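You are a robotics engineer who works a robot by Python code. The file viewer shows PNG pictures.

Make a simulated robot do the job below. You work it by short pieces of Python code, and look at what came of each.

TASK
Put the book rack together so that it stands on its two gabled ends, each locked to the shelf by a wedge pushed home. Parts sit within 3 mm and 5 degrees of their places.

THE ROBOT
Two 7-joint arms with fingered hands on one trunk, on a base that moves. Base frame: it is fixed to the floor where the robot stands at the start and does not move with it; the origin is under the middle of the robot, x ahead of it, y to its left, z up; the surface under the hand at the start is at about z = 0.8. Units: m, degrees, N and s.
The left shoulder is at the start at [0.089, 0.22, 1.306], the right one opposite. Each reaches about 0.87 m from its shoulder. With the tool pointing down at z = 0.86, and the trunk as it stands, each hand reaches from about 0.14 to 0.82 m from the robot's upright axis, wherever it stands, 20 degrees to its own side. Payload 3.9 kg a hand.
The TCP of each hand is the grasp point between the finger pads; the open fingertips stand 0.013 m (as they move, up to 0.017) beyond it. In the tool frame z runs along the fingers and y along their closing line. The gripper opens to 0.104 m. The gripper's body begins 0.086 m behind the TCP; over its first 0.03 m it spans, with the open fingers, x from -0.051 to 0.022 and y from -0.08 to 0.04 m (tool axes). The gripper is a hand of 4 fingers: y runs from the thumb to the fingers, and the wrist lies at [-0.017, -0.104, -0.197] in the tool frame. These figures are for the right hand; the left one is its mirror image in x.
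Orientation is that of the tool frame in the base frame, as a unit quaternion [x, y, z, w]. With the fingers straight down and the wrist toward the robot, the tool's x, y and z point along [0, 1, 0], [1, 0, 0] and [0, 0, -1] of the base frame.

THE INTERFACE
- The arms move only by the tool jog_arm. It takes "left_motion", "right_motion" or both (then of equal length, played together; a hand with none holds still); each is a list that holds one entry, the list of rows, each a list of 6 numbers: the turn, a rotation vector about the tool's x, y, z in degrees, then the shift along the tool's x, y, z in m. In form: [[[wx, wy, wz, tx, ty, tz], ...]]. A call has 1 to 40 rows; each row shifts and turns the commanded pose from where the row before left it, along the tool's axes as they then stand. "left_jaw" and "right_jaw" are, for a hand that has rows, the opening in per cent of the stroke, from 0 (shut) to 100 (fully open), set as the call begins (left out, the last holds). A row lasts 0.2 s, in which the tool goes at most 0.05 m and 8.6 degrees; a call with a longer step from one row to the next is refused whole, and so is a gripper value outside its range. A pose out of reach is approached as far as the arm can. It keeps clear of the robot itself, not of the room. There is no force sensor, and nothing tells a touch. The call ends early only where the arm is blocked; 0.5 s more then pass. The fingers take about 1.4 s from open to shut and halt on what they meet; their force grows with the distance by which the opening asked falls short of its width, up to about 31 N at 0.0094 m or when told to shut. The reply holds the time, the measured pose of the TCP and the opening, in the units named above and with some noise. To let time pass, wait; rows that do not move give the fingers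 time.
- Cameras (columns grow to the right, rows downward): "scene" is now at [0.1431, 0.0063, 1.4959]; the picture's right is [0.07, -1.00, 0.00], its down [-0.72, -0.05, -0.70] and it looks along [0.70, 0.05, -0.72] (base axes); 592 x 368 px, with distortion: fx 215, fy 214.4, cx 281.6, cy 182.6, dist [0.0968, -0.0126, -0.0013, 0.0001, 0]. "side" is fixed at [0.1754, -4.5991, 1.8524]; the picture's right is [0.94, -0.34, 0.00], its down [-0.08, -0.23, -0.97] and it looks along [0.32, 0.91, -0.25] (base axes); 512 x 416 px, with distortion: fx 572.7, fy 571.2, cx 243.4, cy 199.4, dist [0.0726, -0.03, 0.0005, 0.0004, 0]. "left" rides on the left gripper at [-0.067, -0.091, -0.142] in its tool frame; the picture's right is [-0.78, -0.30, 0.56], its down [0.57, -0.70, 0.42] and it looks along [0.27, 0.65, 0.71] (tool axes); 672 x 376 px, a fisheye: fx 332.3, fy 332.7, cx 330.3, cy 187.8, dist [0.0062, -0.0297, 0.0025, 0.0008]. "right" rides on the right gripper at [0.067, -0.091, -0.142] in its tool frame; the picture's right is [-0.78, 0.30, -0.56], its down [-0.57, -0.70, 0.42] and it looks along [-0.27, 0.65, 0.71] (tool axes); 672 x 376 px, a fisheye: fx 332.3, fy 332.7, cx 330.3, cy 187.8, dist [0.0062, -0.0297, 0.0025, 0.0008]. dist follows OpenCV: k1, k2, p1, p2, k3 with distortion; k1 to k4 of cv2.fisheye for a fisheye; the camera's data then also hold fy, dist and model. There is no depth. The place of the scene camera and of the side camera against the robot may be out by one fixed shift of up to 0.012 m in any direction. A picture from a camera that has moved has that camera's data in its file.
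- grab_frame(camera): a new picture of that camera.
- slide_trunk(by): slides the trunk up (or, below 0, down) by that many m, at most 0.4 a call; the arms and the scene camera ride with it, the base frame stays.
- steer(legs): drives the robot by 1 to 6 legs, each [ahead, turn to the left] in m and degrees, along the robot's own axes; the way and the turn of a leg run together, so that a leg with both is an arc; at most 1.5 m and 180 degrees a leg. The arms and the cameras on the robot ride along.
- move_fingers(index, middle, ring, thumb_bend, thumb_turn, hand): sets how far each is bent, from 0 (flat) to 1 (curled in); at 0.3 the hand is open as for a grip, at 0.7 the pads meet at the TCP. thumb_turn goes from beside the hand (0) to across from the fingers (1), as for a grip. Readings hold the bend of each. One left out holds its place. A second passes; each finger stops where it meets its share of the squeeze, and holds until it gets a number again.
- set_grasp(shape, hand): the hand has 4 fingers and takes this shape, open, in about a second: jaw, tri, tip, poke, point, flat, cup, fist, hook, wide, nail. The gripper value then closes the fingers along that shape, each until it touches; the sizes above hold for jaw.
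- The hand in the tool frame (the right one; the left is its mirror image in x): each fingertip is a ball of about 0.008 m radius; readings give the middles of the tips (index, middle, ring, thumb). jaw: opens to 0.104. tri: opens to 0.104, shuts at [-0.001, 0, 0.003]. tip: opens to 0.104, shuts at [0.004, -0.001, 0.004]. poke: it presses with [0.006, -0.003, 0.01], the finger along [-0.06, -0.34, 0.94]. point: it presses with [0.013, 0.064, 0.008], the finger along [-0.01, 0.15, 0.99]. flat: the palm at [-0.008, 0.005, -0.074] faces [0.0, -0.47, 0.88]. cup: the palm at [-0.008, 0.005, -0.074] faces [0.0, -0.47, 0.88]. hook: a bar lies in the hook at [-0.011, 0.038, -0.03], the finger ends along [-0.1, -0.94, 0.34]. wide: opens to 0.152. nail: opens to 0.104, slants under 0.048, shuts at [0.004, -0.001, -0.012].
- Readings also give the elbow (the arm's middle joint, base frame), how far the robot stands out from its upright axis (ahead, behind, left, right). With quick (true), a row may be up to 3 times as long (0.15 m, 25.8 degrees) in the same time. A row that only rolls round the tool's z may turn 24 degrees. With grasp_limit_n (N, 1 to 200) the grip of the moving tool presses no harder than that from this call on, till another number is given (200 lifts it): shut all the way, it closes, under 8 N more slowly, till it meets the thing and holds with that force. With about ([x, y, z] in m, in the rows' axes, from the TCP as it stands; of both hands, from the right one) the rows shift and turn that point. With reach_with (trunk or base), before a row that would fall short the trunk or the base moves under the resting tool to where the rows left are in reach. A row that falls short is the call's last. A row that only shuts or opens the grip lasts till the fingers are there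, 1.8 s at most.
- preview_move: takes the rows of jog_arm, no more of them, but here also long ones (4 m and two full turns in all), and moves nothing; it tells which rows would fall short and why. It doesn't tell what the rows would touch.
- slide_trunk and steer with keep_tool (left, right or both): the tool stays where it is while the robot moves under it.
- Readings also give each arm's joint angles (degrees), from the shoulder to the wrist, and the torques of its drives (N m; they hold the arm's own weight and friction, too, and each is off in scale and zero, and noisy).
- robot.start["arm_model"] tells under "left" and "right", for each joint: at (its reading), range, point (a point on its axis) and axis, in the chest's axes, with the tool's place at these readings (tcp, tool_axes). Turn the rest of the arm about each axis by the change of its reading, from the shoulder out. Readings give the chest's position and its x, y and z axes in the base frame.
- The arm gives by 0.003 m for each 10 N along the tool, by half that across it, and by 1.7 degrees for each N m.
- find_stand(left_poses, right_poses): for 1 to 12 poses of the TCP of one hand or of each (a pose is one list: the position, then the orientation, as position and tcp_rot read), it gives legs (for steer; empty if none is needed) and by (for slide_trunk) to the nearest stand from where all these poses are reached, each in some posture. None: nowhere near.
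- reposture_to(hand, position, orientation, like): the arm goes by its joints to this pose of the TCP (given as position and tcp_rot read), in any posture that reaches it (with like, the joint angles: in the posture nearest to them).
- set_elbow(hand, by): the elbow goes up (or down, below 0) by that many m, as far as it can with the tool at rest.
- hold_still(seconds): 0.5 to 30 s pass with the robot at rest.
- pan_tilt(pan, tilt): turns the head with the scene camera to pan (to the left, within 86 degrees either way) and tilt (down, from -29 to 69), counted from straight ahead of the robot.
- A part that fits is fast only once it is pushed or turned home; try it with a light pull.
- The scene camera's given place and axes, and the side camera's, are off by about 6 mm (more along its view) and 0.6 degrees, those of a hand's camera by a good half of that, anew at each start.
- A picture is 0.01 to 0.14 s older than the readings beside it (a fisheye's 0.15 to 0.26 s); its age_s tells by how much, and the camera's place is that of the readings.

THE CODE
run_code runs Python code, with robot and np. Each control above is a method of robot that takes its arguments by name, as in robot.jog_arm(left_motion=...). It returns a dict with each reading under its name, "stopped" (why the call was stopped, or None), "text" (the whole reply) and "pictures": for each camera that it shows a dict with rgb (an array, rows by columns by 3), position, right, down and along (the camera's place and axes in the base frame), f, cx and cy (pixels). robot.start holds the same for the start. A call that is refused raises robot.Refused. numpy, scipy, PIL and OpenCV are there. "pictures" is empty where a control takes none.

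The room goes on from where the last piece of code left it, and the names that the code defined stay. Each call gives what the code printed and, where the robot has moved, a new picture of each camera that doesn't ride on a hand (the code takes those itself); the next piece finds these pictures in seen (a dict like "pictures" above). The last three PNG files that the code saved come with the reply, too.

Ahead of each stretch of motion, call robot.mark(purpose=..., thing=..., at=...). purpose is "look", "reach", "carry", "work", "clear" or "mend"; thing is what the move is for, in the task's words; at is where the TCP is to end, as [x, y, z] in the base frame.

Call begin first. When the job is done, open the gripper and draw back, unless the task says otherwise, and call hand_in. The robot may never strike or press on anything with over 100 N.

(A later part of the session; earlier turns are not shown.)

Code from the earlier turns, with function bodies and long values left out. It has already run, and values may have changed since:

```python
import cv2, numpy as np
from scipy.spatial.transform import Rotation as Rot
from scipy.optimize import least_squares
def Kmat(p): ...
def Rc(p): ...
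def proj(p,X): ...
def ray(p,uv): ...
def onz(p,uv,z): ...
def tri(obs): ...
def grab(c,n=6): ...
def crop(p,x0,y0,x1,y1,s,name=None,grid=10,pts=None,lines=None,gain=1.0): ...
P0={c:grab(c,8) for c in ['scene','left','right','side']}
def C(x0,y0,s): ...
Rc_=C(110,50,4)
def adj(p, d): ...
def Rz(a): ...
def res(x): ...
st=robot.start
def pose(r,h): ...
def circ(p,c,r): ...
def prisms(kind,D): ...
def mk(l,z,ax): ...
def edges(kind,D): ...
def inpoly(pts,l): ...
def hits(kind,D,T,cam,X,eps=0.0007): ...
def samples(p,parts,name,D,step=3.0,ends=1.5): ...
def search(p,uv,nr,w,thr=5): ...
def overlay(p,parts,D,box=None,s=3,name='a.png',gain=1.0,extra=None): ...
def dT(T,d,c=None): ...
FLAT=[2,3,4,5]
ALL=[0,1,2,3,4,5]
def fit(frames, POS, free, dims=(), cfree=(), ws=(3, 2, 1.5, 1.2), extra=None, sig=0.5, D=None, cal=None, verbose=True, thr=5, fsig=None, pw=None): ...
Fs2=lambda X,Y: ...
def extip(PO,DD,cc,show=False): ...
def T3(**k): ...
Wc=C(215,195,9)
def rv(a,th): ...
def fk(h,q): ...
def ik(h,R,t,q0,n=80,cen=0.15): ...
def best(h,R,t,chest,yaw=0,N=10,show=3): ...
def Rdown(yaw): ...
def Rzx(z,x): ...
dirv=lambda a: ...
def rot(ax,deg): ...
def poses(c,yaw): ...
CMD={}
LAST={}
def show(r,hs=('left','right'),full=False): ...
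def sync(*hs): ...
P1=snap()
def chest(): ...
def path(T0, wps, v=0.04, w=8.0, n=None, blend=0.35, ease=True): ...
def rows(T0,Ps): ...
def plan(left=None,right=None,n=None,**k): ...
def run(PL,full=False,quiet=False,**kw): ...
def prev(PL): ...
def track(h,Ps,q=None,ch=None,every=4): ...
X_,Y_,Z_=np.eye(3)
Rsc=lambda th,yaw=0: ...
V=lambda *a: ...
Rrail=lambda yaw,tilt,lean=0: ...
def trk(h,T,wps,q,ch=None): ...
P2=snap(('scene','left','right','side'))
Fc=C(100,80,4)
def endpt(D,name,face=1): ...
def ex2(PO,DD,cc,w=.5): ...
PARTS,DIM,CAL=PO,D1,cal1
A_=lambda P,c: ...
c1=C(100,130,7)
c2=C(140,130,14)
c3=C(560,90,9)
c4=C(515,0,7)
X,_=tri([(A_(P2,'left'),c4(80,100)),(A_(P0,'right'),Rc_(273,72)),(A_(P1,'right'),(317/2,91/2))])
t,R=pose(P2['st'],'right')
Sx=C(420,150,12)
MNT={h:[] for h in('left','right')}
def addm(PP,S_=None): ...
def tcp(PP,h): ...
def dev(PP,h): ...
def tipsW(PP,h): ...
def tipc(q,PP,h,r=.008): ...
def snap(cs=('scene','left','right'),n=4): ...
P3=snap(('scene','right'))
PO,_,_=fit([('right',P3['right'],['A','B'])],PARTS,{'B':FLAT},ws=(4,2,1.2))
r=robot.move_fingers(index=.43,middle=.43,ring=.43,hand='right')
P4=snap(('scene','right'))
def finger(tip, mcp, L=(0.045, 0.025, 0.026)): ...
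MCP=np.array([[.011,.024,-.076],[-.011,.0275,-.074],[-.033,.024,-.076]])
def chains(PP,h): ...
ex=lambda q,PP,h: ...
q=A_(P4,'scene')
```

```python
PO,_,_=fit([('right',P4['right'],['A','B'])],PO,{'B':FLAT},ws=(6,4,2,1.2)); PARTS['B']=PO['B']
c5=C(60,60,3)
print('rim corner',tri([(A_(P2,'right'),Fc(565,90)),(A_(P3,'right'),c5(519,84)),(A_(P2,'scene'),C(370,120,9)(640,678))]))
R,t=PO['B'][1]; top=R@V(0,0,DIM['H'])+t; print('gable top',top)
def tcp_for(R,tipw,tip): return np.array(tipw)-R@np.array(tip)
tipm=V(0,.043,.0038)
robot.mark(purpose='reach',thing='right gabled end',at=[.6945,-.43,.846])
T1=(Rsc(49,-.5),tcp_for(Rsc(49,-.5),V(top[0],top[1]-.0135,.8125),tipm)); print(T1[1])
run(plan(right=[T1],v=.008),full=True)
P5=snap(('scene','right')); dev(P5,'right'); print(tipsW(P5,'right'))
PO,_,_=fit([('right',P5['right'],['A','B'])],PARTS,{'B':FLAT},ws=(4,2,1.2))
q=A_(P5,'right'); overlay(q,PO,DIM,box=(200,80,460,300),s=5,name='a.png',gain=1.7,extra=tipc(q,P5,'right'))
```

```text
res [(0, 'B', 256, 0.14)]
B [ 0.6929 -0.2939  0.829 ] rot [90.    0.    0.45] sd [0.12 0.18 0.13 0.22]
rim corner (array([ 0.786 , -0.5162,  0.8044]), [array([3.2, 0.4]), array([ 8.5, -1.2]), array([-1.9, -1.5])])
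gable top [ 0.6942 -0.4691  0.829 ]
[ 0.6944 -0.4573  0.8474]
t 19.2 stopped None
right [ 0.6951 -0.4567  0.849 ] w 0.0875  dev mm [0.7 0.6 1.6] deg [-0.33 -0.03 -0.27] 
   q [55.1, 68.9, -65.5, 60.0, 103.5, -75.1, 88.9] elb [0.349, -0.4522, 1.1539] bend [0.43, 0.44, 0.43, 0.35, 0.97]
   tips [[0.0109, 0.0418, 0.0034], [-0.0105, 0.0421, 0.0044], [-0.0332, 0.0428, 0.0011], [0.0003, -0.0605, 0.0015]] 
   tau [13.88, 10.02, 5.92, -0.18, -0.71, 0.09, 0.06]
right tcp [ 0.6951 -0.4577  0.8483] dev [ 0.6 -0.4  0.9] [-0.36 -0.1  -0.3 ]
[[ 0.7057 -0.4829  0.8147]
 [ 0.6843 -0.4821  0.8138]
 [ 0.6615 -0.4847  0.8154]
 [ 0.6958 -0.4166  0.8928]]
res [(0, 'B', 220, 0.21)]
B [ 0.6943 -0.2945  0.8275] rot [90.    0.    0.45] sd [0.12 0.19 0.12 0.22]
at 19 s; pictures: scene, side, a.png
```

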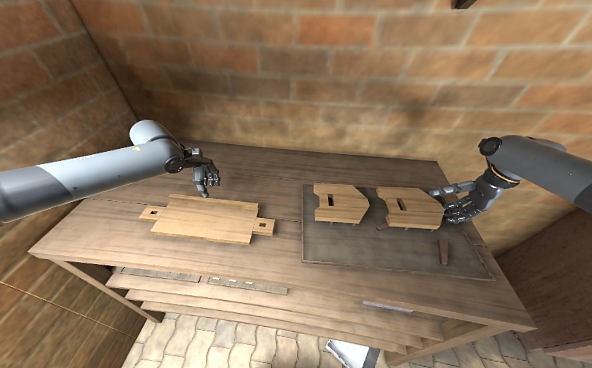

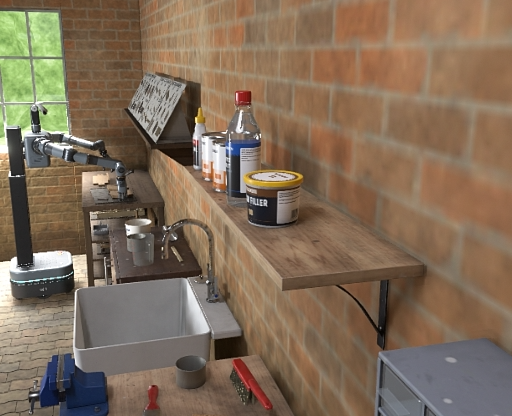

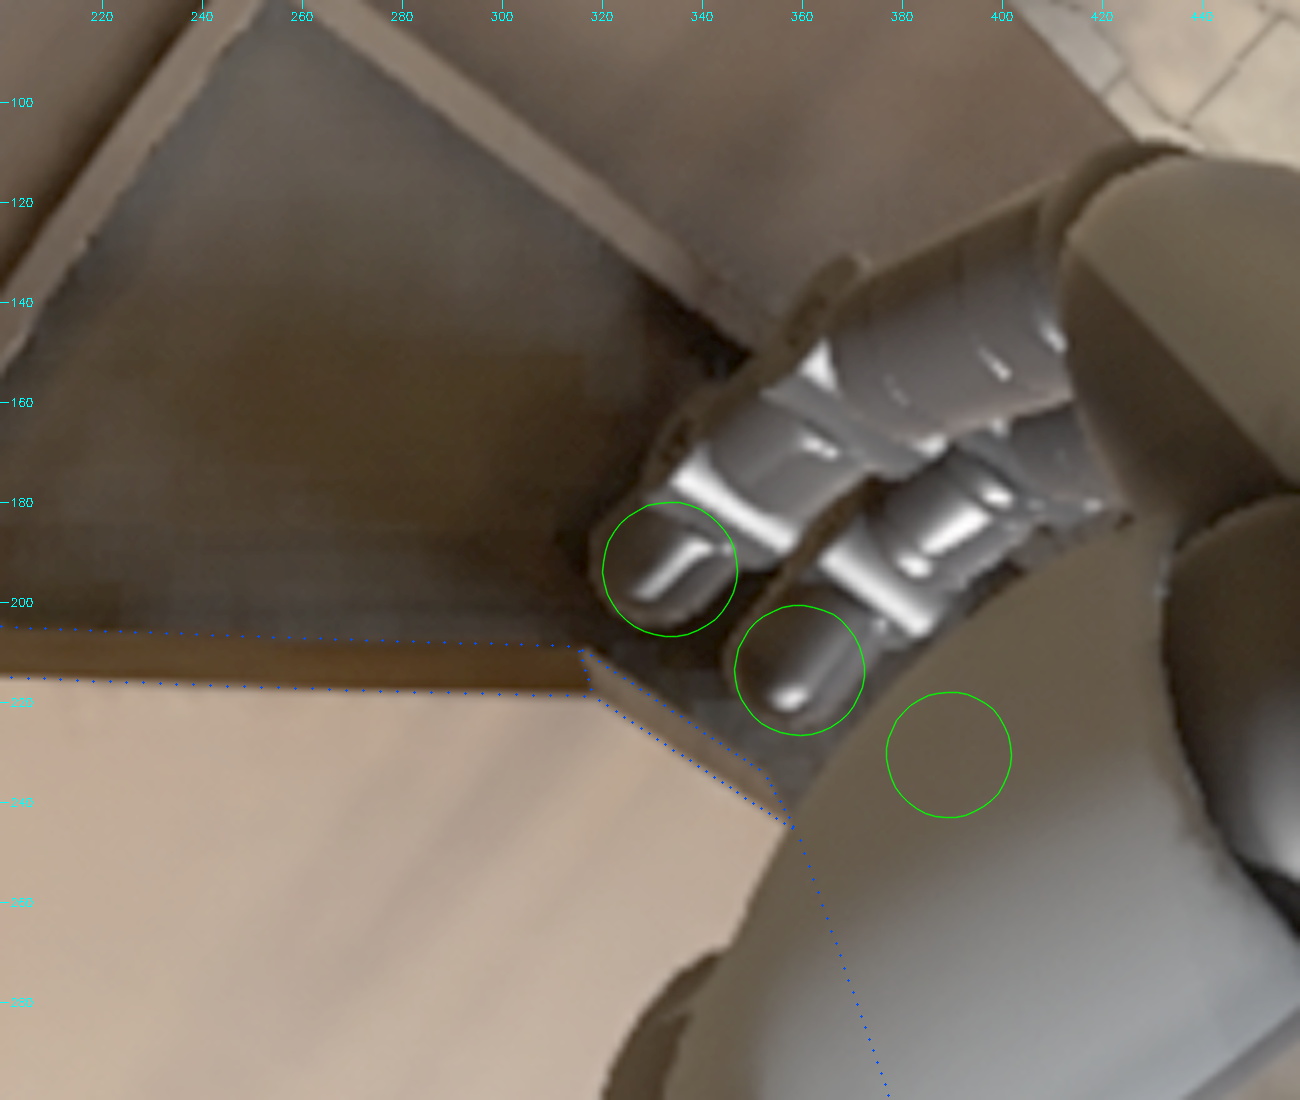

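```python
R,t=PO['B'][1]; top=R@V(0,0,DIM['H'])+t; print('gable top',top); Rs=Rsc(48,-.3)
run(plan(right=[(Rs,tcp_for(Rs,V(top[0],top[1]-.008,.8112),tipm)),(Rs,tcp_for(Rs,V(top[0],top[1]-.003,.8098),tipm))],v=.004),full=True)
P6=snap(('scene','right')); dev(P6,'right'); print(tipsW(P6,'right'))
PO,_,_=fit([('right',P6['right'],['A','B'])],PO,{'B':FLAT},ws=(6,4,2,1.2))
q=A_(P6,'right'); overlay(q,PO,DIM,box=(200,80,460,300),s=5,name='a.png',gain=1.7,extra=tipc(q,P6,'right'))
```

```text
gable top [ 0.6956 -0.4697  0.8275]
t 20.7 stopped None
right [ 0.6955 -0.4495  0.847 ] w 0.0872  dev mm [-0.3 -2.7  2.7] deg [-0.61 -0.06  0.15] 
   q [55.2, 69.2, -66.1, 62.3, 102.0, -74.4, 90.9] elb [0.3477, -0.4528, 1.1574] bend [0.44, 0.44, 0.43, 0.35, 0.97]
   tips [[0.0109, 0.0418, 0.0034], [-0.0109, 0.0408, 0.0051], [-0.0332, 0.0428, 0.0011], [0.0003, -0.0605, 0.0015]] 
   tau [12.18, 6.85, 5.99, 0.82, 0.04, 0.14, 0.06]
right tcp [ 0.6956 -0.4508  0.8468] dev [-0.2 -4.   2.5] [-0.66 -0.05 -0.06]
[[ 0.7064 -0.4767  0.8138]
 [ 0.6846 -0.4747  0.8133]
 [ 0.6623 -0.4788  0.8145]
 [ 0.6961 -0.4087  0.8903]]
res [(0, 'B', 236, 0.19)]
B [ 0.694  -0.294   0.8276] rot [90.    0.    0.55] sd [0.11 0.18 0.11 0.21]
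at 21 s; pictures: scene, side, a.png
```

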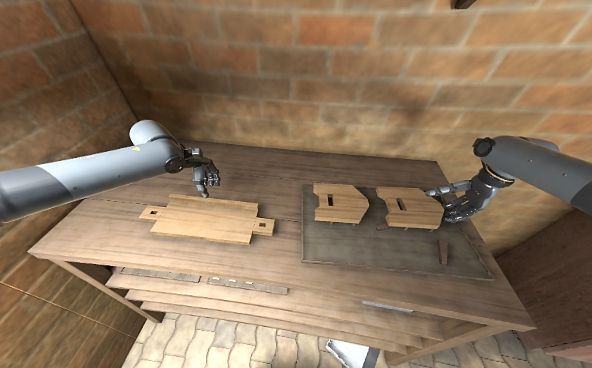

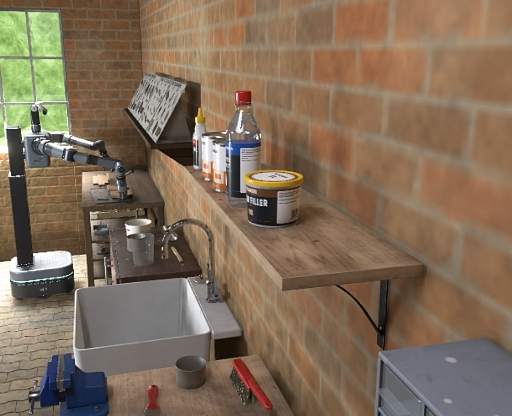

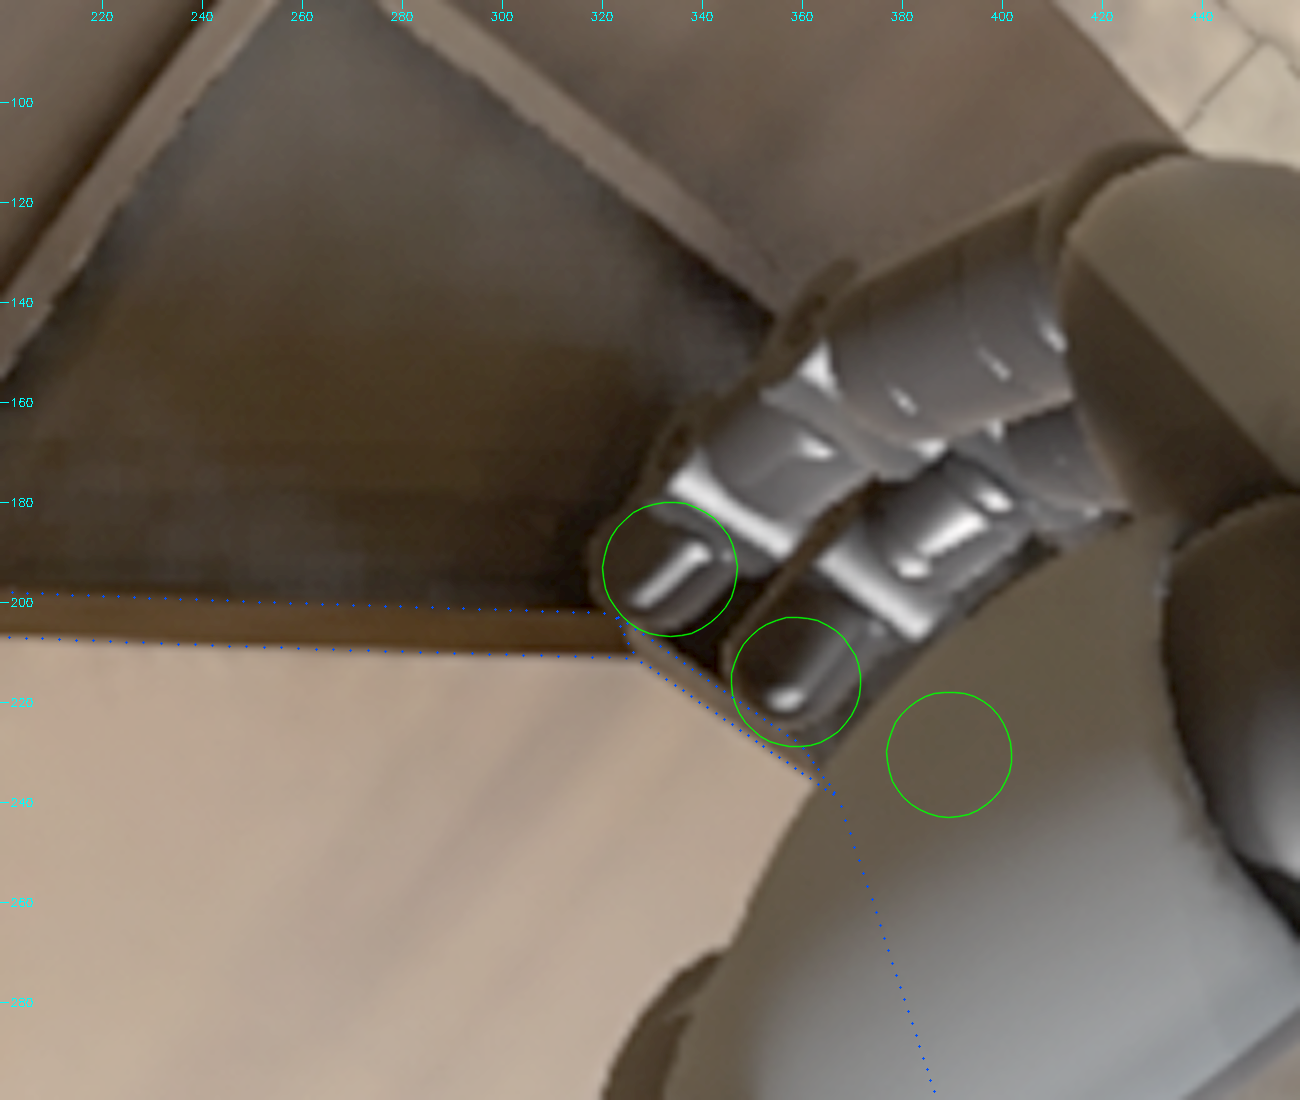

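```python
Rs=Rsc(50,-.3)
run(plan(right=[(Rs,tcp_for(Rs,V(top[0],top[1]+.001,.8118),tipm)),(Rs,tcp_for(Rs,V(top[0],top[1]+.013,.8118),tipm))],v=.005),full=True)
P7=snap(('scene','right')); dev(P7,'right'); print(tipsW(P7,'right'))
PO,_,_=fit([('right',P7['right'],['B'])],PO,{'B':ALL},ws=(8,6,4,2,1.2))
q=A_(P7,'right'); overlay(q,PO,DIM,box=(80,80,460,376),s=3,name='a.png',gain=1.7,extra=tipc(q,P7,'right'))
```

```text
t 22.4 stopped None
right [ 0.6956 -0.4317  0.8512] w 0.0846  dev mm [-0.2  0.3  4. ] deg [-0.46 -0.06 -0.11] 
   q [54.6, 69.5, -65.1, 64.4, 103.3, -74.4, 92.2] elb [0.343, -0.4554, 1.1555] bend [0.45, 0.42, 0.43, 0.35, 0.97]
   tips [[0.0103, 0.0386, 0.0061], [-0.0106, 0.0435, 0.0041], [-0.0332, 0.0428, 0.0011], [0.0003, -0.0605, 0.0015]] 
   tau [13.02, 8.8, 5.8, 0.04, -0.41, -0.03, 0.06]
right tcp [ 0.6961 -0.4333  0.8502] dev [ 0.3 -1.3  3. ] [-0.52 -0.07 -0.12]
[[ 0.7063 -0.4538  0.8169]
 [ 0.6853 -0.4584  0.8144]
 [ 0.6627 -0.46    0.8169]
 [ 0.6966 -0.3928  0.8952]]
res [(0, 'B', 137, 0.18)]
B [ 0.6922 -0.2937  0.8309] rot [89.61 -0.57  1.17] sd [0.34 0.37 0.14 0.22 0.42 0.32]
at 22 s; pictures: scene, side, a.png
```

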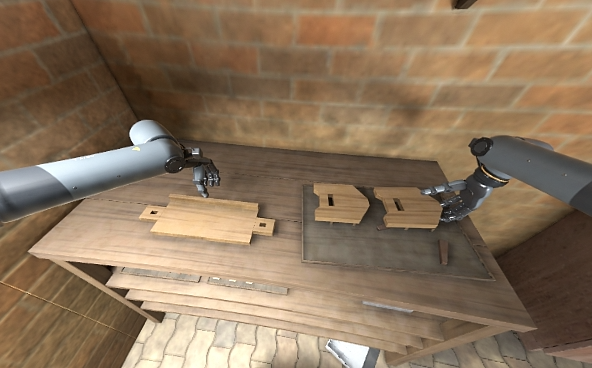

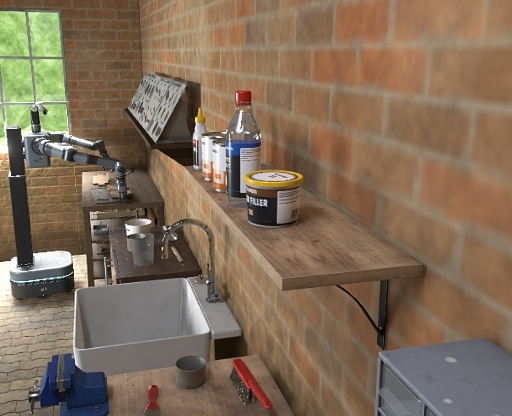

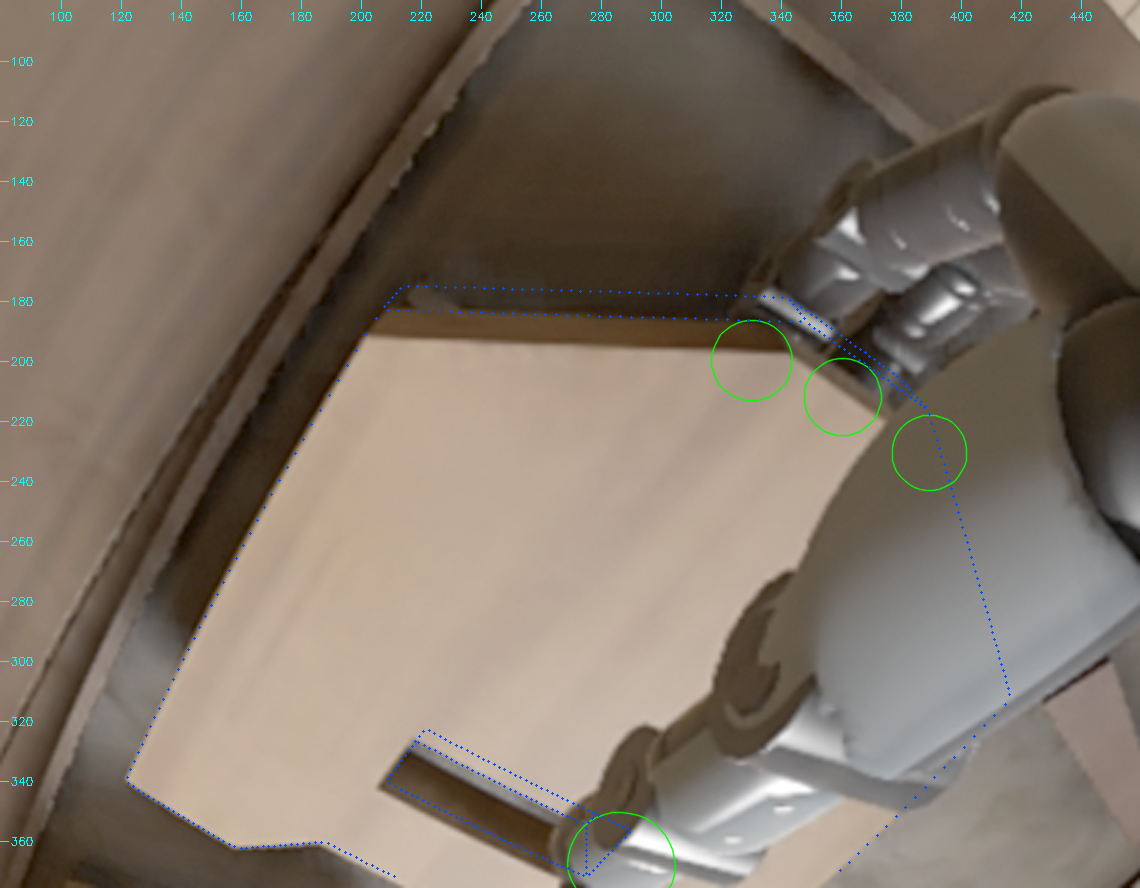

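```python
def pnp(T,obs,sr=.3,stt=.03):
    # obs: (camera, local point, pixel)
    def f(d):
        R,t=dT(T,d); return np.r_[np.concatenate([proj(q,R@np.array(x)+t)[0]-uv for q,x,uv in obs]),d[:3]/sr,d[3:]/stt]
    s=least_squares(f,np.zeros(6),x_scale=.01); print('pnp res',s.fun[:-6].round(1)); return dT(T,s.x)
c6=C(80,80,3); q=A_(P7,'right')
T=pnp(PO['B'][1],[(q,endpt(DIM,k),c6(*uv)) for k,uv in {'sh+':(363,335),'top+':(793,352),'top-':(886,425),'foot+':(125,780),'mh+':(413,742),'ml+':(378,787)}.items()])
PO['B']=('end',T)
PO,_,_=fit([('right',P7['right'],['B']),('scene',P7['scene'],['B'])],PO,{'B':ALL},ws=(2,1.5,1.2))
R,t=PO['B'][1]; print('tips in end frame',(tipsW(P7,'right')-t)@R, 'top',R@V(0,0,DIM['H'])+t)
overlay(q,PO,DIM,box=(80,80,460,376),s=3,name='a.png',gain=1.7,extra=tipc(q,P7,'right'))
q=A_(P7,'scene'); overlay(q,PO,DIM,box=(365,165,490,250),s=10,name='b.png',gain=1.4,extra=tipc(q,P7,'right'))
```

```text
pnp res [ 1.3  0.9 -4.2 -1.3  4.   1.8 -0.8  2.   0.2 -2.5 -0.6 -0.8]
res [(0, 'B', 254, 0.13), (1, 'B', 91, 0.36)]
B [ 0.6923 -0.2881  0.8267] rot [87.54  0.09  1.02] sd [0.18 0.21 0.11 0.19 0.18 0.19]
tips in end frame [[ 0.011  -0.0169  0.1654]
 [-0.01   -0.0196  0.1695]
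 [-0.0327 -0.0172  0.1708]
 [ 0.0023  0.0639  0.1077]] top [ 0.6955 -0.4631  0.8342]
at 22 s; pictures: a.png, b.png
```

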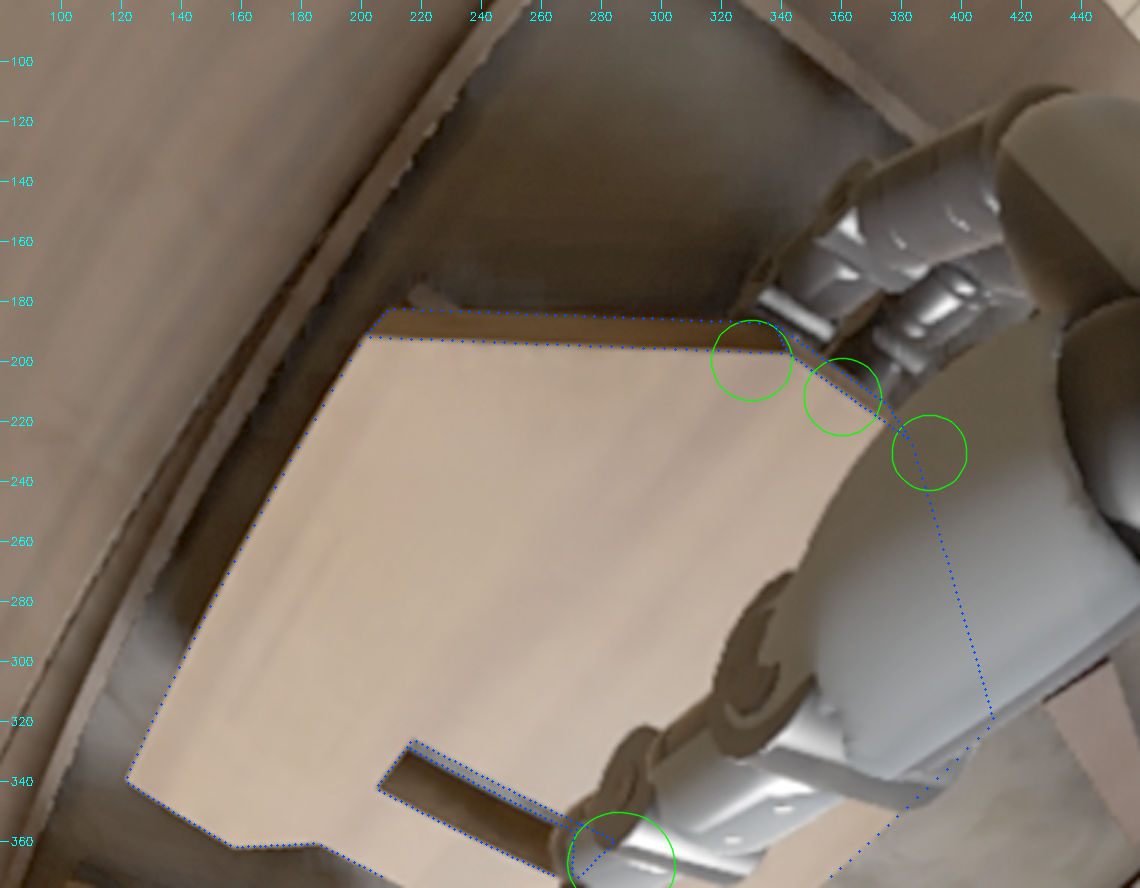

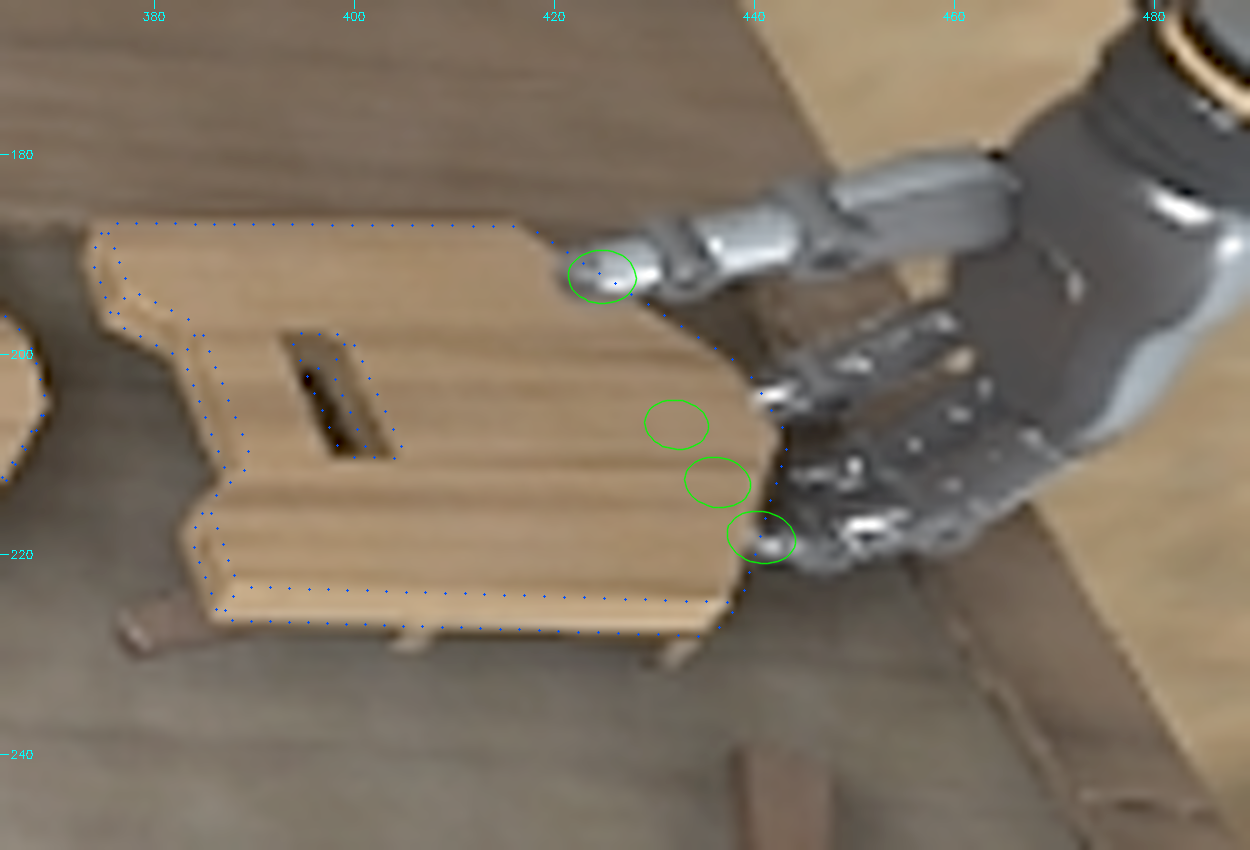

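```python
Rs=Rsc(58,0)
run(plan(right=[(Rs,tcp_for(Rs,V(.6958,-.4405,.819),tipm))],v=.005),full=True)
P8=snap(('scene','right')); dev(P8,'right'); print(tipsW(P8,'right'))
def msfit(frames,PO,key,dof,n=14,sr=2.5,stt=.005,ws=(5,3,1.5),seed=0,Tc=None,**k):
    # multi-start fit of one part; keeps the start with most edge points on edges
    g=np.random.default_rng(seed); bestv=None
    for i in range(n):
        d=np.zeros(6)
        if i: d[dof]=(g.normal(size=6)*np.r_[[np.radians(sr)]*3,[stt]*3])[dof]
        P_=dict(PO); P_[key]=(PO[key][0],dT(PO[key][1],d,Tc))
        try: P_,_,_=fit(frames,P_,{key:dof},ws=ws,verbose=False,**k)
        except Exception as e: continue
        sc=0
        for c,p,keys in frames:
            q=adj(p,CAL[c]); I,S,uv,nr=samples(q,{kk:P_[kk] for kk in keys},key,DIM)
            if len(I)==0: continue
            m,ok,gg=search(q,uv,nr,1.5); sc+=(ok*np.exp(-.5*(np.linalg.norm(m-uv,axis=1)/.6)**2)*np.clip(gg/20,.3,1)).sum()
        if bestv is None or sc>bestv[0]: bestv=(sc,P_)
    print('score',round(bestv[0],1)); return fit(frames,bestv[1],{key:dof},ws=(1.5,1.2),**k)[0]
R,t=PO['B'][1]; PO['B']=('end',dT((R,t+V(0,.005,0)),V(np.radians(-2),0,0,0,0,0),V(.69,-.345,.82)))
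PO=msfit([('right',P8['right'],['B']),('scene',P8['scene'],['B'])],PO,'B',ALL,n=8,sr=1.5,stt=.004)
R,t=PO['B'][1]; print('tips in end frame',(tipsW(P8,'right')-t)@R, 'top',R@V(0,0,DIM['H'])+t)
q=A_(P8,'right');overlay(q,PO,DIM,box=(80,80,460,376),s=3,name='a.png',gain=1.7,extra=tipc(q,P8,'right'))
```

```text
t 24.1 stopped None
right [ 0.6965 -0.4203  0.8568] w 0.0933  dev mm [ 0.7  0.6 -0.7] deg [-0.1   0.21 -0.14] 
   q [53.7, 67.3, -61.4, 58.5, 110.1, -77.9, 86.3] elb [0.3507, -0.448, 1.1501] bend [0.4, 0.43, 0.43, 0.35, 0.97]
   tips [[0.0107, 0.0468, 0.0017], [-0.0108, 0.0415, 0.0042], [-0.0332, 0.0428, 0.0011], [0.0003, -0.0605, 0.0015]] 
   tau [16.07, 10.89, 7.5, -0.29, -0.51, 0.1, 0.05]
right tcp [ 0.6961 -0.4225  0.8581] dev [ 0.3 -1.6  0.6] [-0.03  0.2  -0.12]
[[ 0.7066 -0.4459  0.8175]
 [ 0.6851 -0.441   0.8207]
 [ 0.6627 -0.4442  0.8213]
 [ 0.6967 -0.3892  0.9086]]
score 311.2
res [(0, 'B', 263, 0.1), (1, 'B', 101, 0.28)]
B [ 0.6902 -0.274   0.8263] rot [87.43  0.09  1.74] sd [0.15 0.18 0.11 0.19 0.22 0.18]
tips in end frame [[ 0.0112 -0.0165  0.1718]
 [-0.0102 -0.013   0.1664]
 [-0.0327 -0.0126  0.169 ]
 [ 0.0028  0.0771  0.1189]] top [ 0.6956 -0.449   0.8341]
at 24 s; pictures: scene, side, a.png
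```

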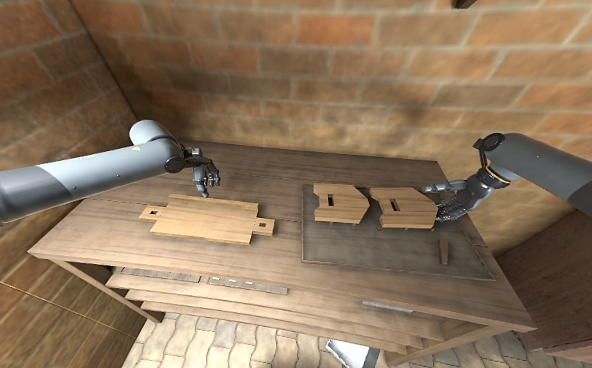

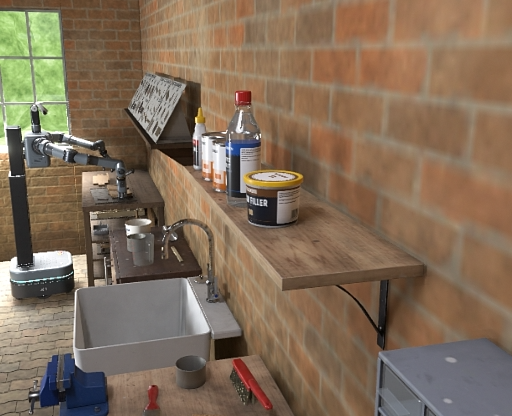

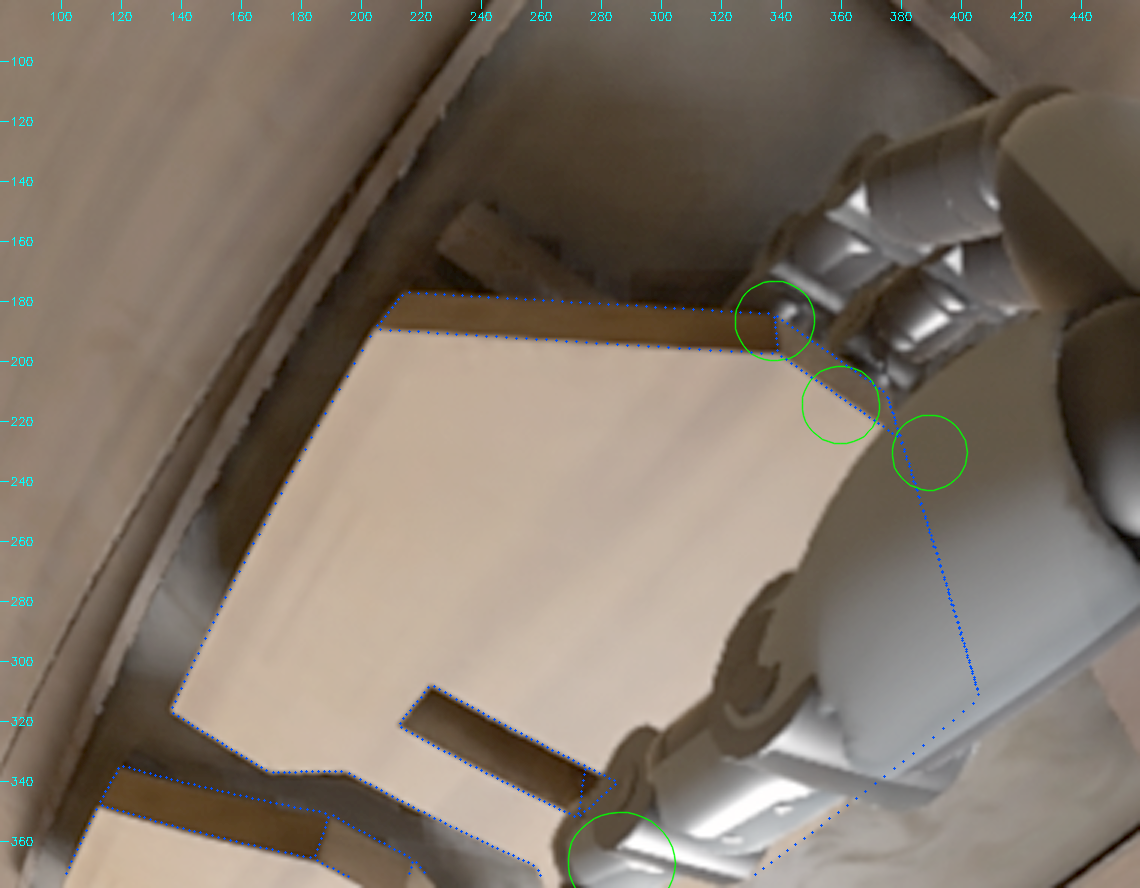

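```python
robot.mark(purpose='reach',thing='right gabled end',at=[.696,-.422,.858])
r=robot.move_fingers(thumb_bend=.9,hand='right'); show(r,['right'],True)
r=robot.hold_still(seconds=.6); show(r,['right'],True)
P9=snap(('scene','right')); dev(P9,'right')
PO=msfit([('right',P9['right'],['B']),('scene',P9['scene'],['B'])],PO,'B',ALL,n=6,sr=1.5,stt=.004)
R,t=PO['B'][1]; print('tips in end frame',(tipsW(P9,'right')-t)@R, 'top',R@V(0,0,DIM['H'])+t)
q=A_(P9,'right');overlay(q,PO,DIM,box=(80,80,460,376),s=3,name='a.png',gain=1.7,extra=tipc(q,P9,'right'))
q=A_(P9,'scene'); overlay(q,PO,DIM,box=(355,165,490,250),s=10,name='b.png',gain=1.4,extra=tipc(q,P9,'right'))
```

```text
t 25.6 stopped None
right [ 0.6962 -0.4213  0.8595] w 0.02  dev mm [ 0.4 -0.4  2. ] deg [ 0.15 -0.01  0.26] 
   q [53.8, 67.4, -61.2, 58.4, 110.3, -78.0, 85.8] elb [0.3525, -0.4515, 1.1483] bend [0.37, 0.4, 0.41, 0.85, 1.0]
   tips [[0.0121, 0.0525, 0.0035], [-0.0109, 0.0464, 0.0028], [-0.0331, 0.046, -0.0004], [0.0089, 0.0238, -0.0192]] 
   tau [13.24, 10.41, 5.89, -0.27, -0.94, 0.35, 0.24]
t 26.2 stopped None
right [ 0.6966 -0.4208  0.8598] w 0.0215  dev mm [0.8 0.1 2.3] deg [-0.26  0.06 -0.1 ] 
   q [53.9, 67.4, -61.3, 58.6, 110.0, -78.0, 86.3] elb [0.3525, -0.4515, 1.1483] bend [0.37, 0.39, 0.39, 0.86, 1.0]
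   tips [[0.0121, 0.0525, 0.0035], [-0.0106, 0.0482, 0.0035], [-0.034, 0.0468, 0.0016], [0.0097, 0.0272, -0.0239]] 
   tau [13.7, 10.1, 5.33, -1.23, -1.15, 0.2, 0.11]
right tcp [ 0.6954 -0.4216  0.8605] dev [-0.4 -0.7  3. ] [-0.17  0.04 -0.11]
score 333.9
res [(0, 'B', 286, 0.16), (1, 'B', 102, 0.18)]
B [ 0.7098 -0.2759  0.8287] rot [90.07  0.5  -4.48] sd [0.15 0.19 0.12 0.18 0.2  0.19]
tips in end frame [[ 0.0111 -0.0142  0.1704]
 [-0.0117 -0.0107  0.1698]
 [-0.035  -0.0087  0.1725]
 [ 0.0092  0.0218  0.1802]] top [ 0.6961 -0.4507  0.8285]
at 26 s; pictures: scene, side, a.png, b.png
```

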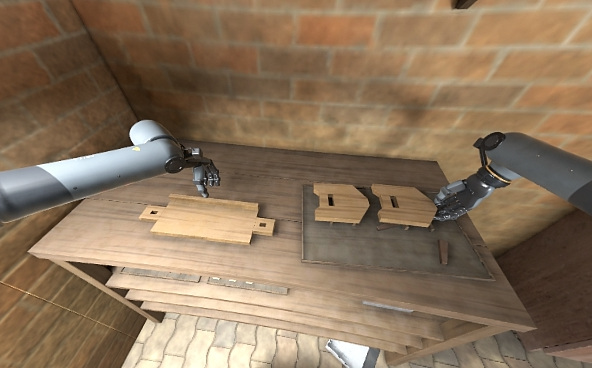

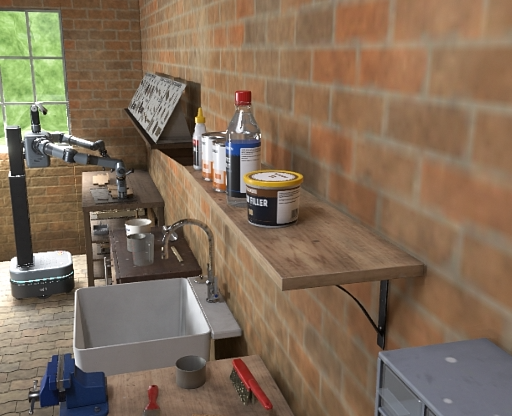

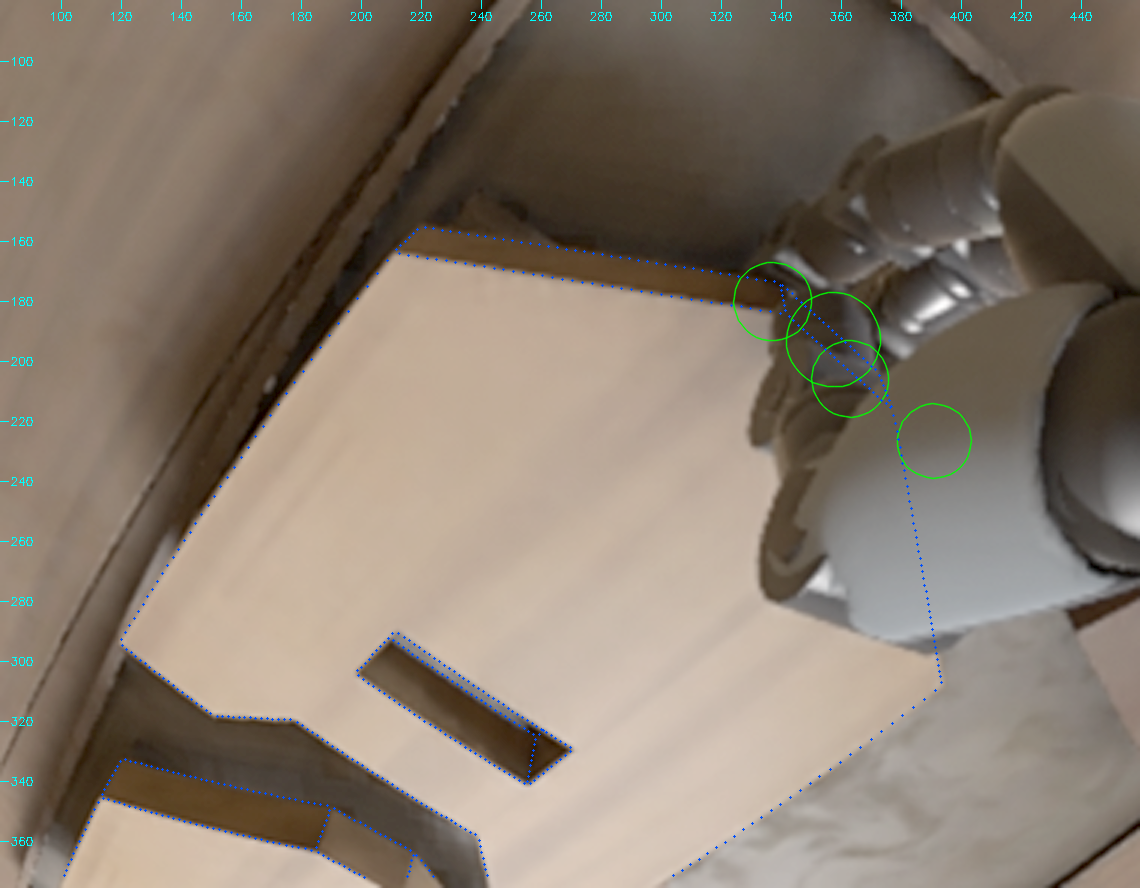

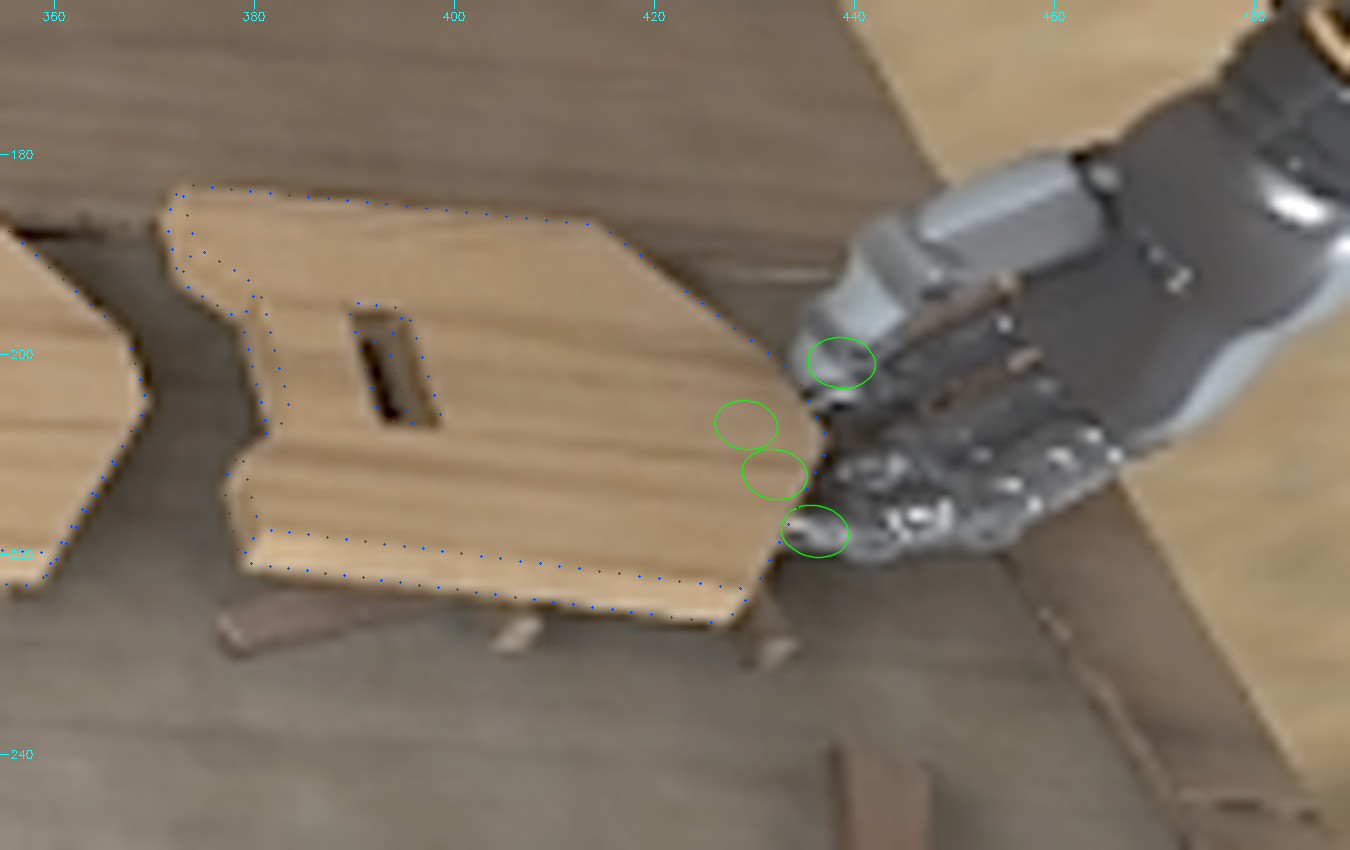

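```python
robot.mark(purpose='mend',thing='right gabled end',at=[.696,-.422,.858])
r=robot.move_fingers(thumb_bend=.45,hand='right'); show(r,['right'],True)
P10=snap(('scene','right')); dev(P10,'right')
PO=msfit([('right',P10['right'],['B']),('scene',P10['scene'],['B'])],PO,'B',ALL,n=10,sr=2,stt=.005)
R,t=PO['B'][1]; print('tips in end frame',(tipsW(P10,'right')-t)@R, 'top',R@V(0,0,DIM['H'])+t)
q=A_(P10,'right');overlay(q,PO,DIM,box=(80,80,460,376),s=3,name='a.png',gain=1.7,extra=tipc(q,P10,'right'))
q=A_(P10,'scene'); overlay(q,PO,DIM,box=(355,165,490,250),s=10,name='b.png',gain=1.4,extra=tipc(q,P10,'right'))
```

```text
t 27.4 stopped None
right [ 0.6962 -0.4209  0.8576] w 0.0642  dev mm [0.4 0.  0.1] deg [-0.26  0.06 -0.1 ] 
   q [53.8, 67.4, -61.3, 58.3, 110.0, -77.9, 86.0] elb [0.3525, -0.4515, 1.1483] bend [0.38, 0.39, 0.43, 0.5, 0.99]
   tips [[0.0107, 0.0497, 0.0029], [-0.011, 0.0485, 0.0049], [-0.0331, 0.0433, 0.0001], [0.0014, -0.0288, 0.0014]] 
   tau [13.69, 10.11, 6.31, 0.51, -0.36, -0.1, 0.06]
right tcp [ 0.6966 -0.4232  0.8584] dev [ 0.8 -2.3  0.9] [-0.05 -0.02 -0.08]
score 332.6
res [(0, 'B', 277, 0.11), (1, 'B', 100, 0.21)]
B [ 0.7002 -0.2711  0.8281] rot [89.51 -0.06 -1.6 ] sd [0.15 0.17 0.11 0.18 0.18 0.17]
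tips in end frame [[ 0.012  -0.0148  0.1757]
 [-0.0097 -0.0149  0.174 ]
 [-0.0318 -0.0079  0.1759]
 [ 0.0017  0.0528  0.1362]] top [ 0.6953 -0.4463  0.8296]
at 27 s; pictures: scene, side, a.png, b.png
```

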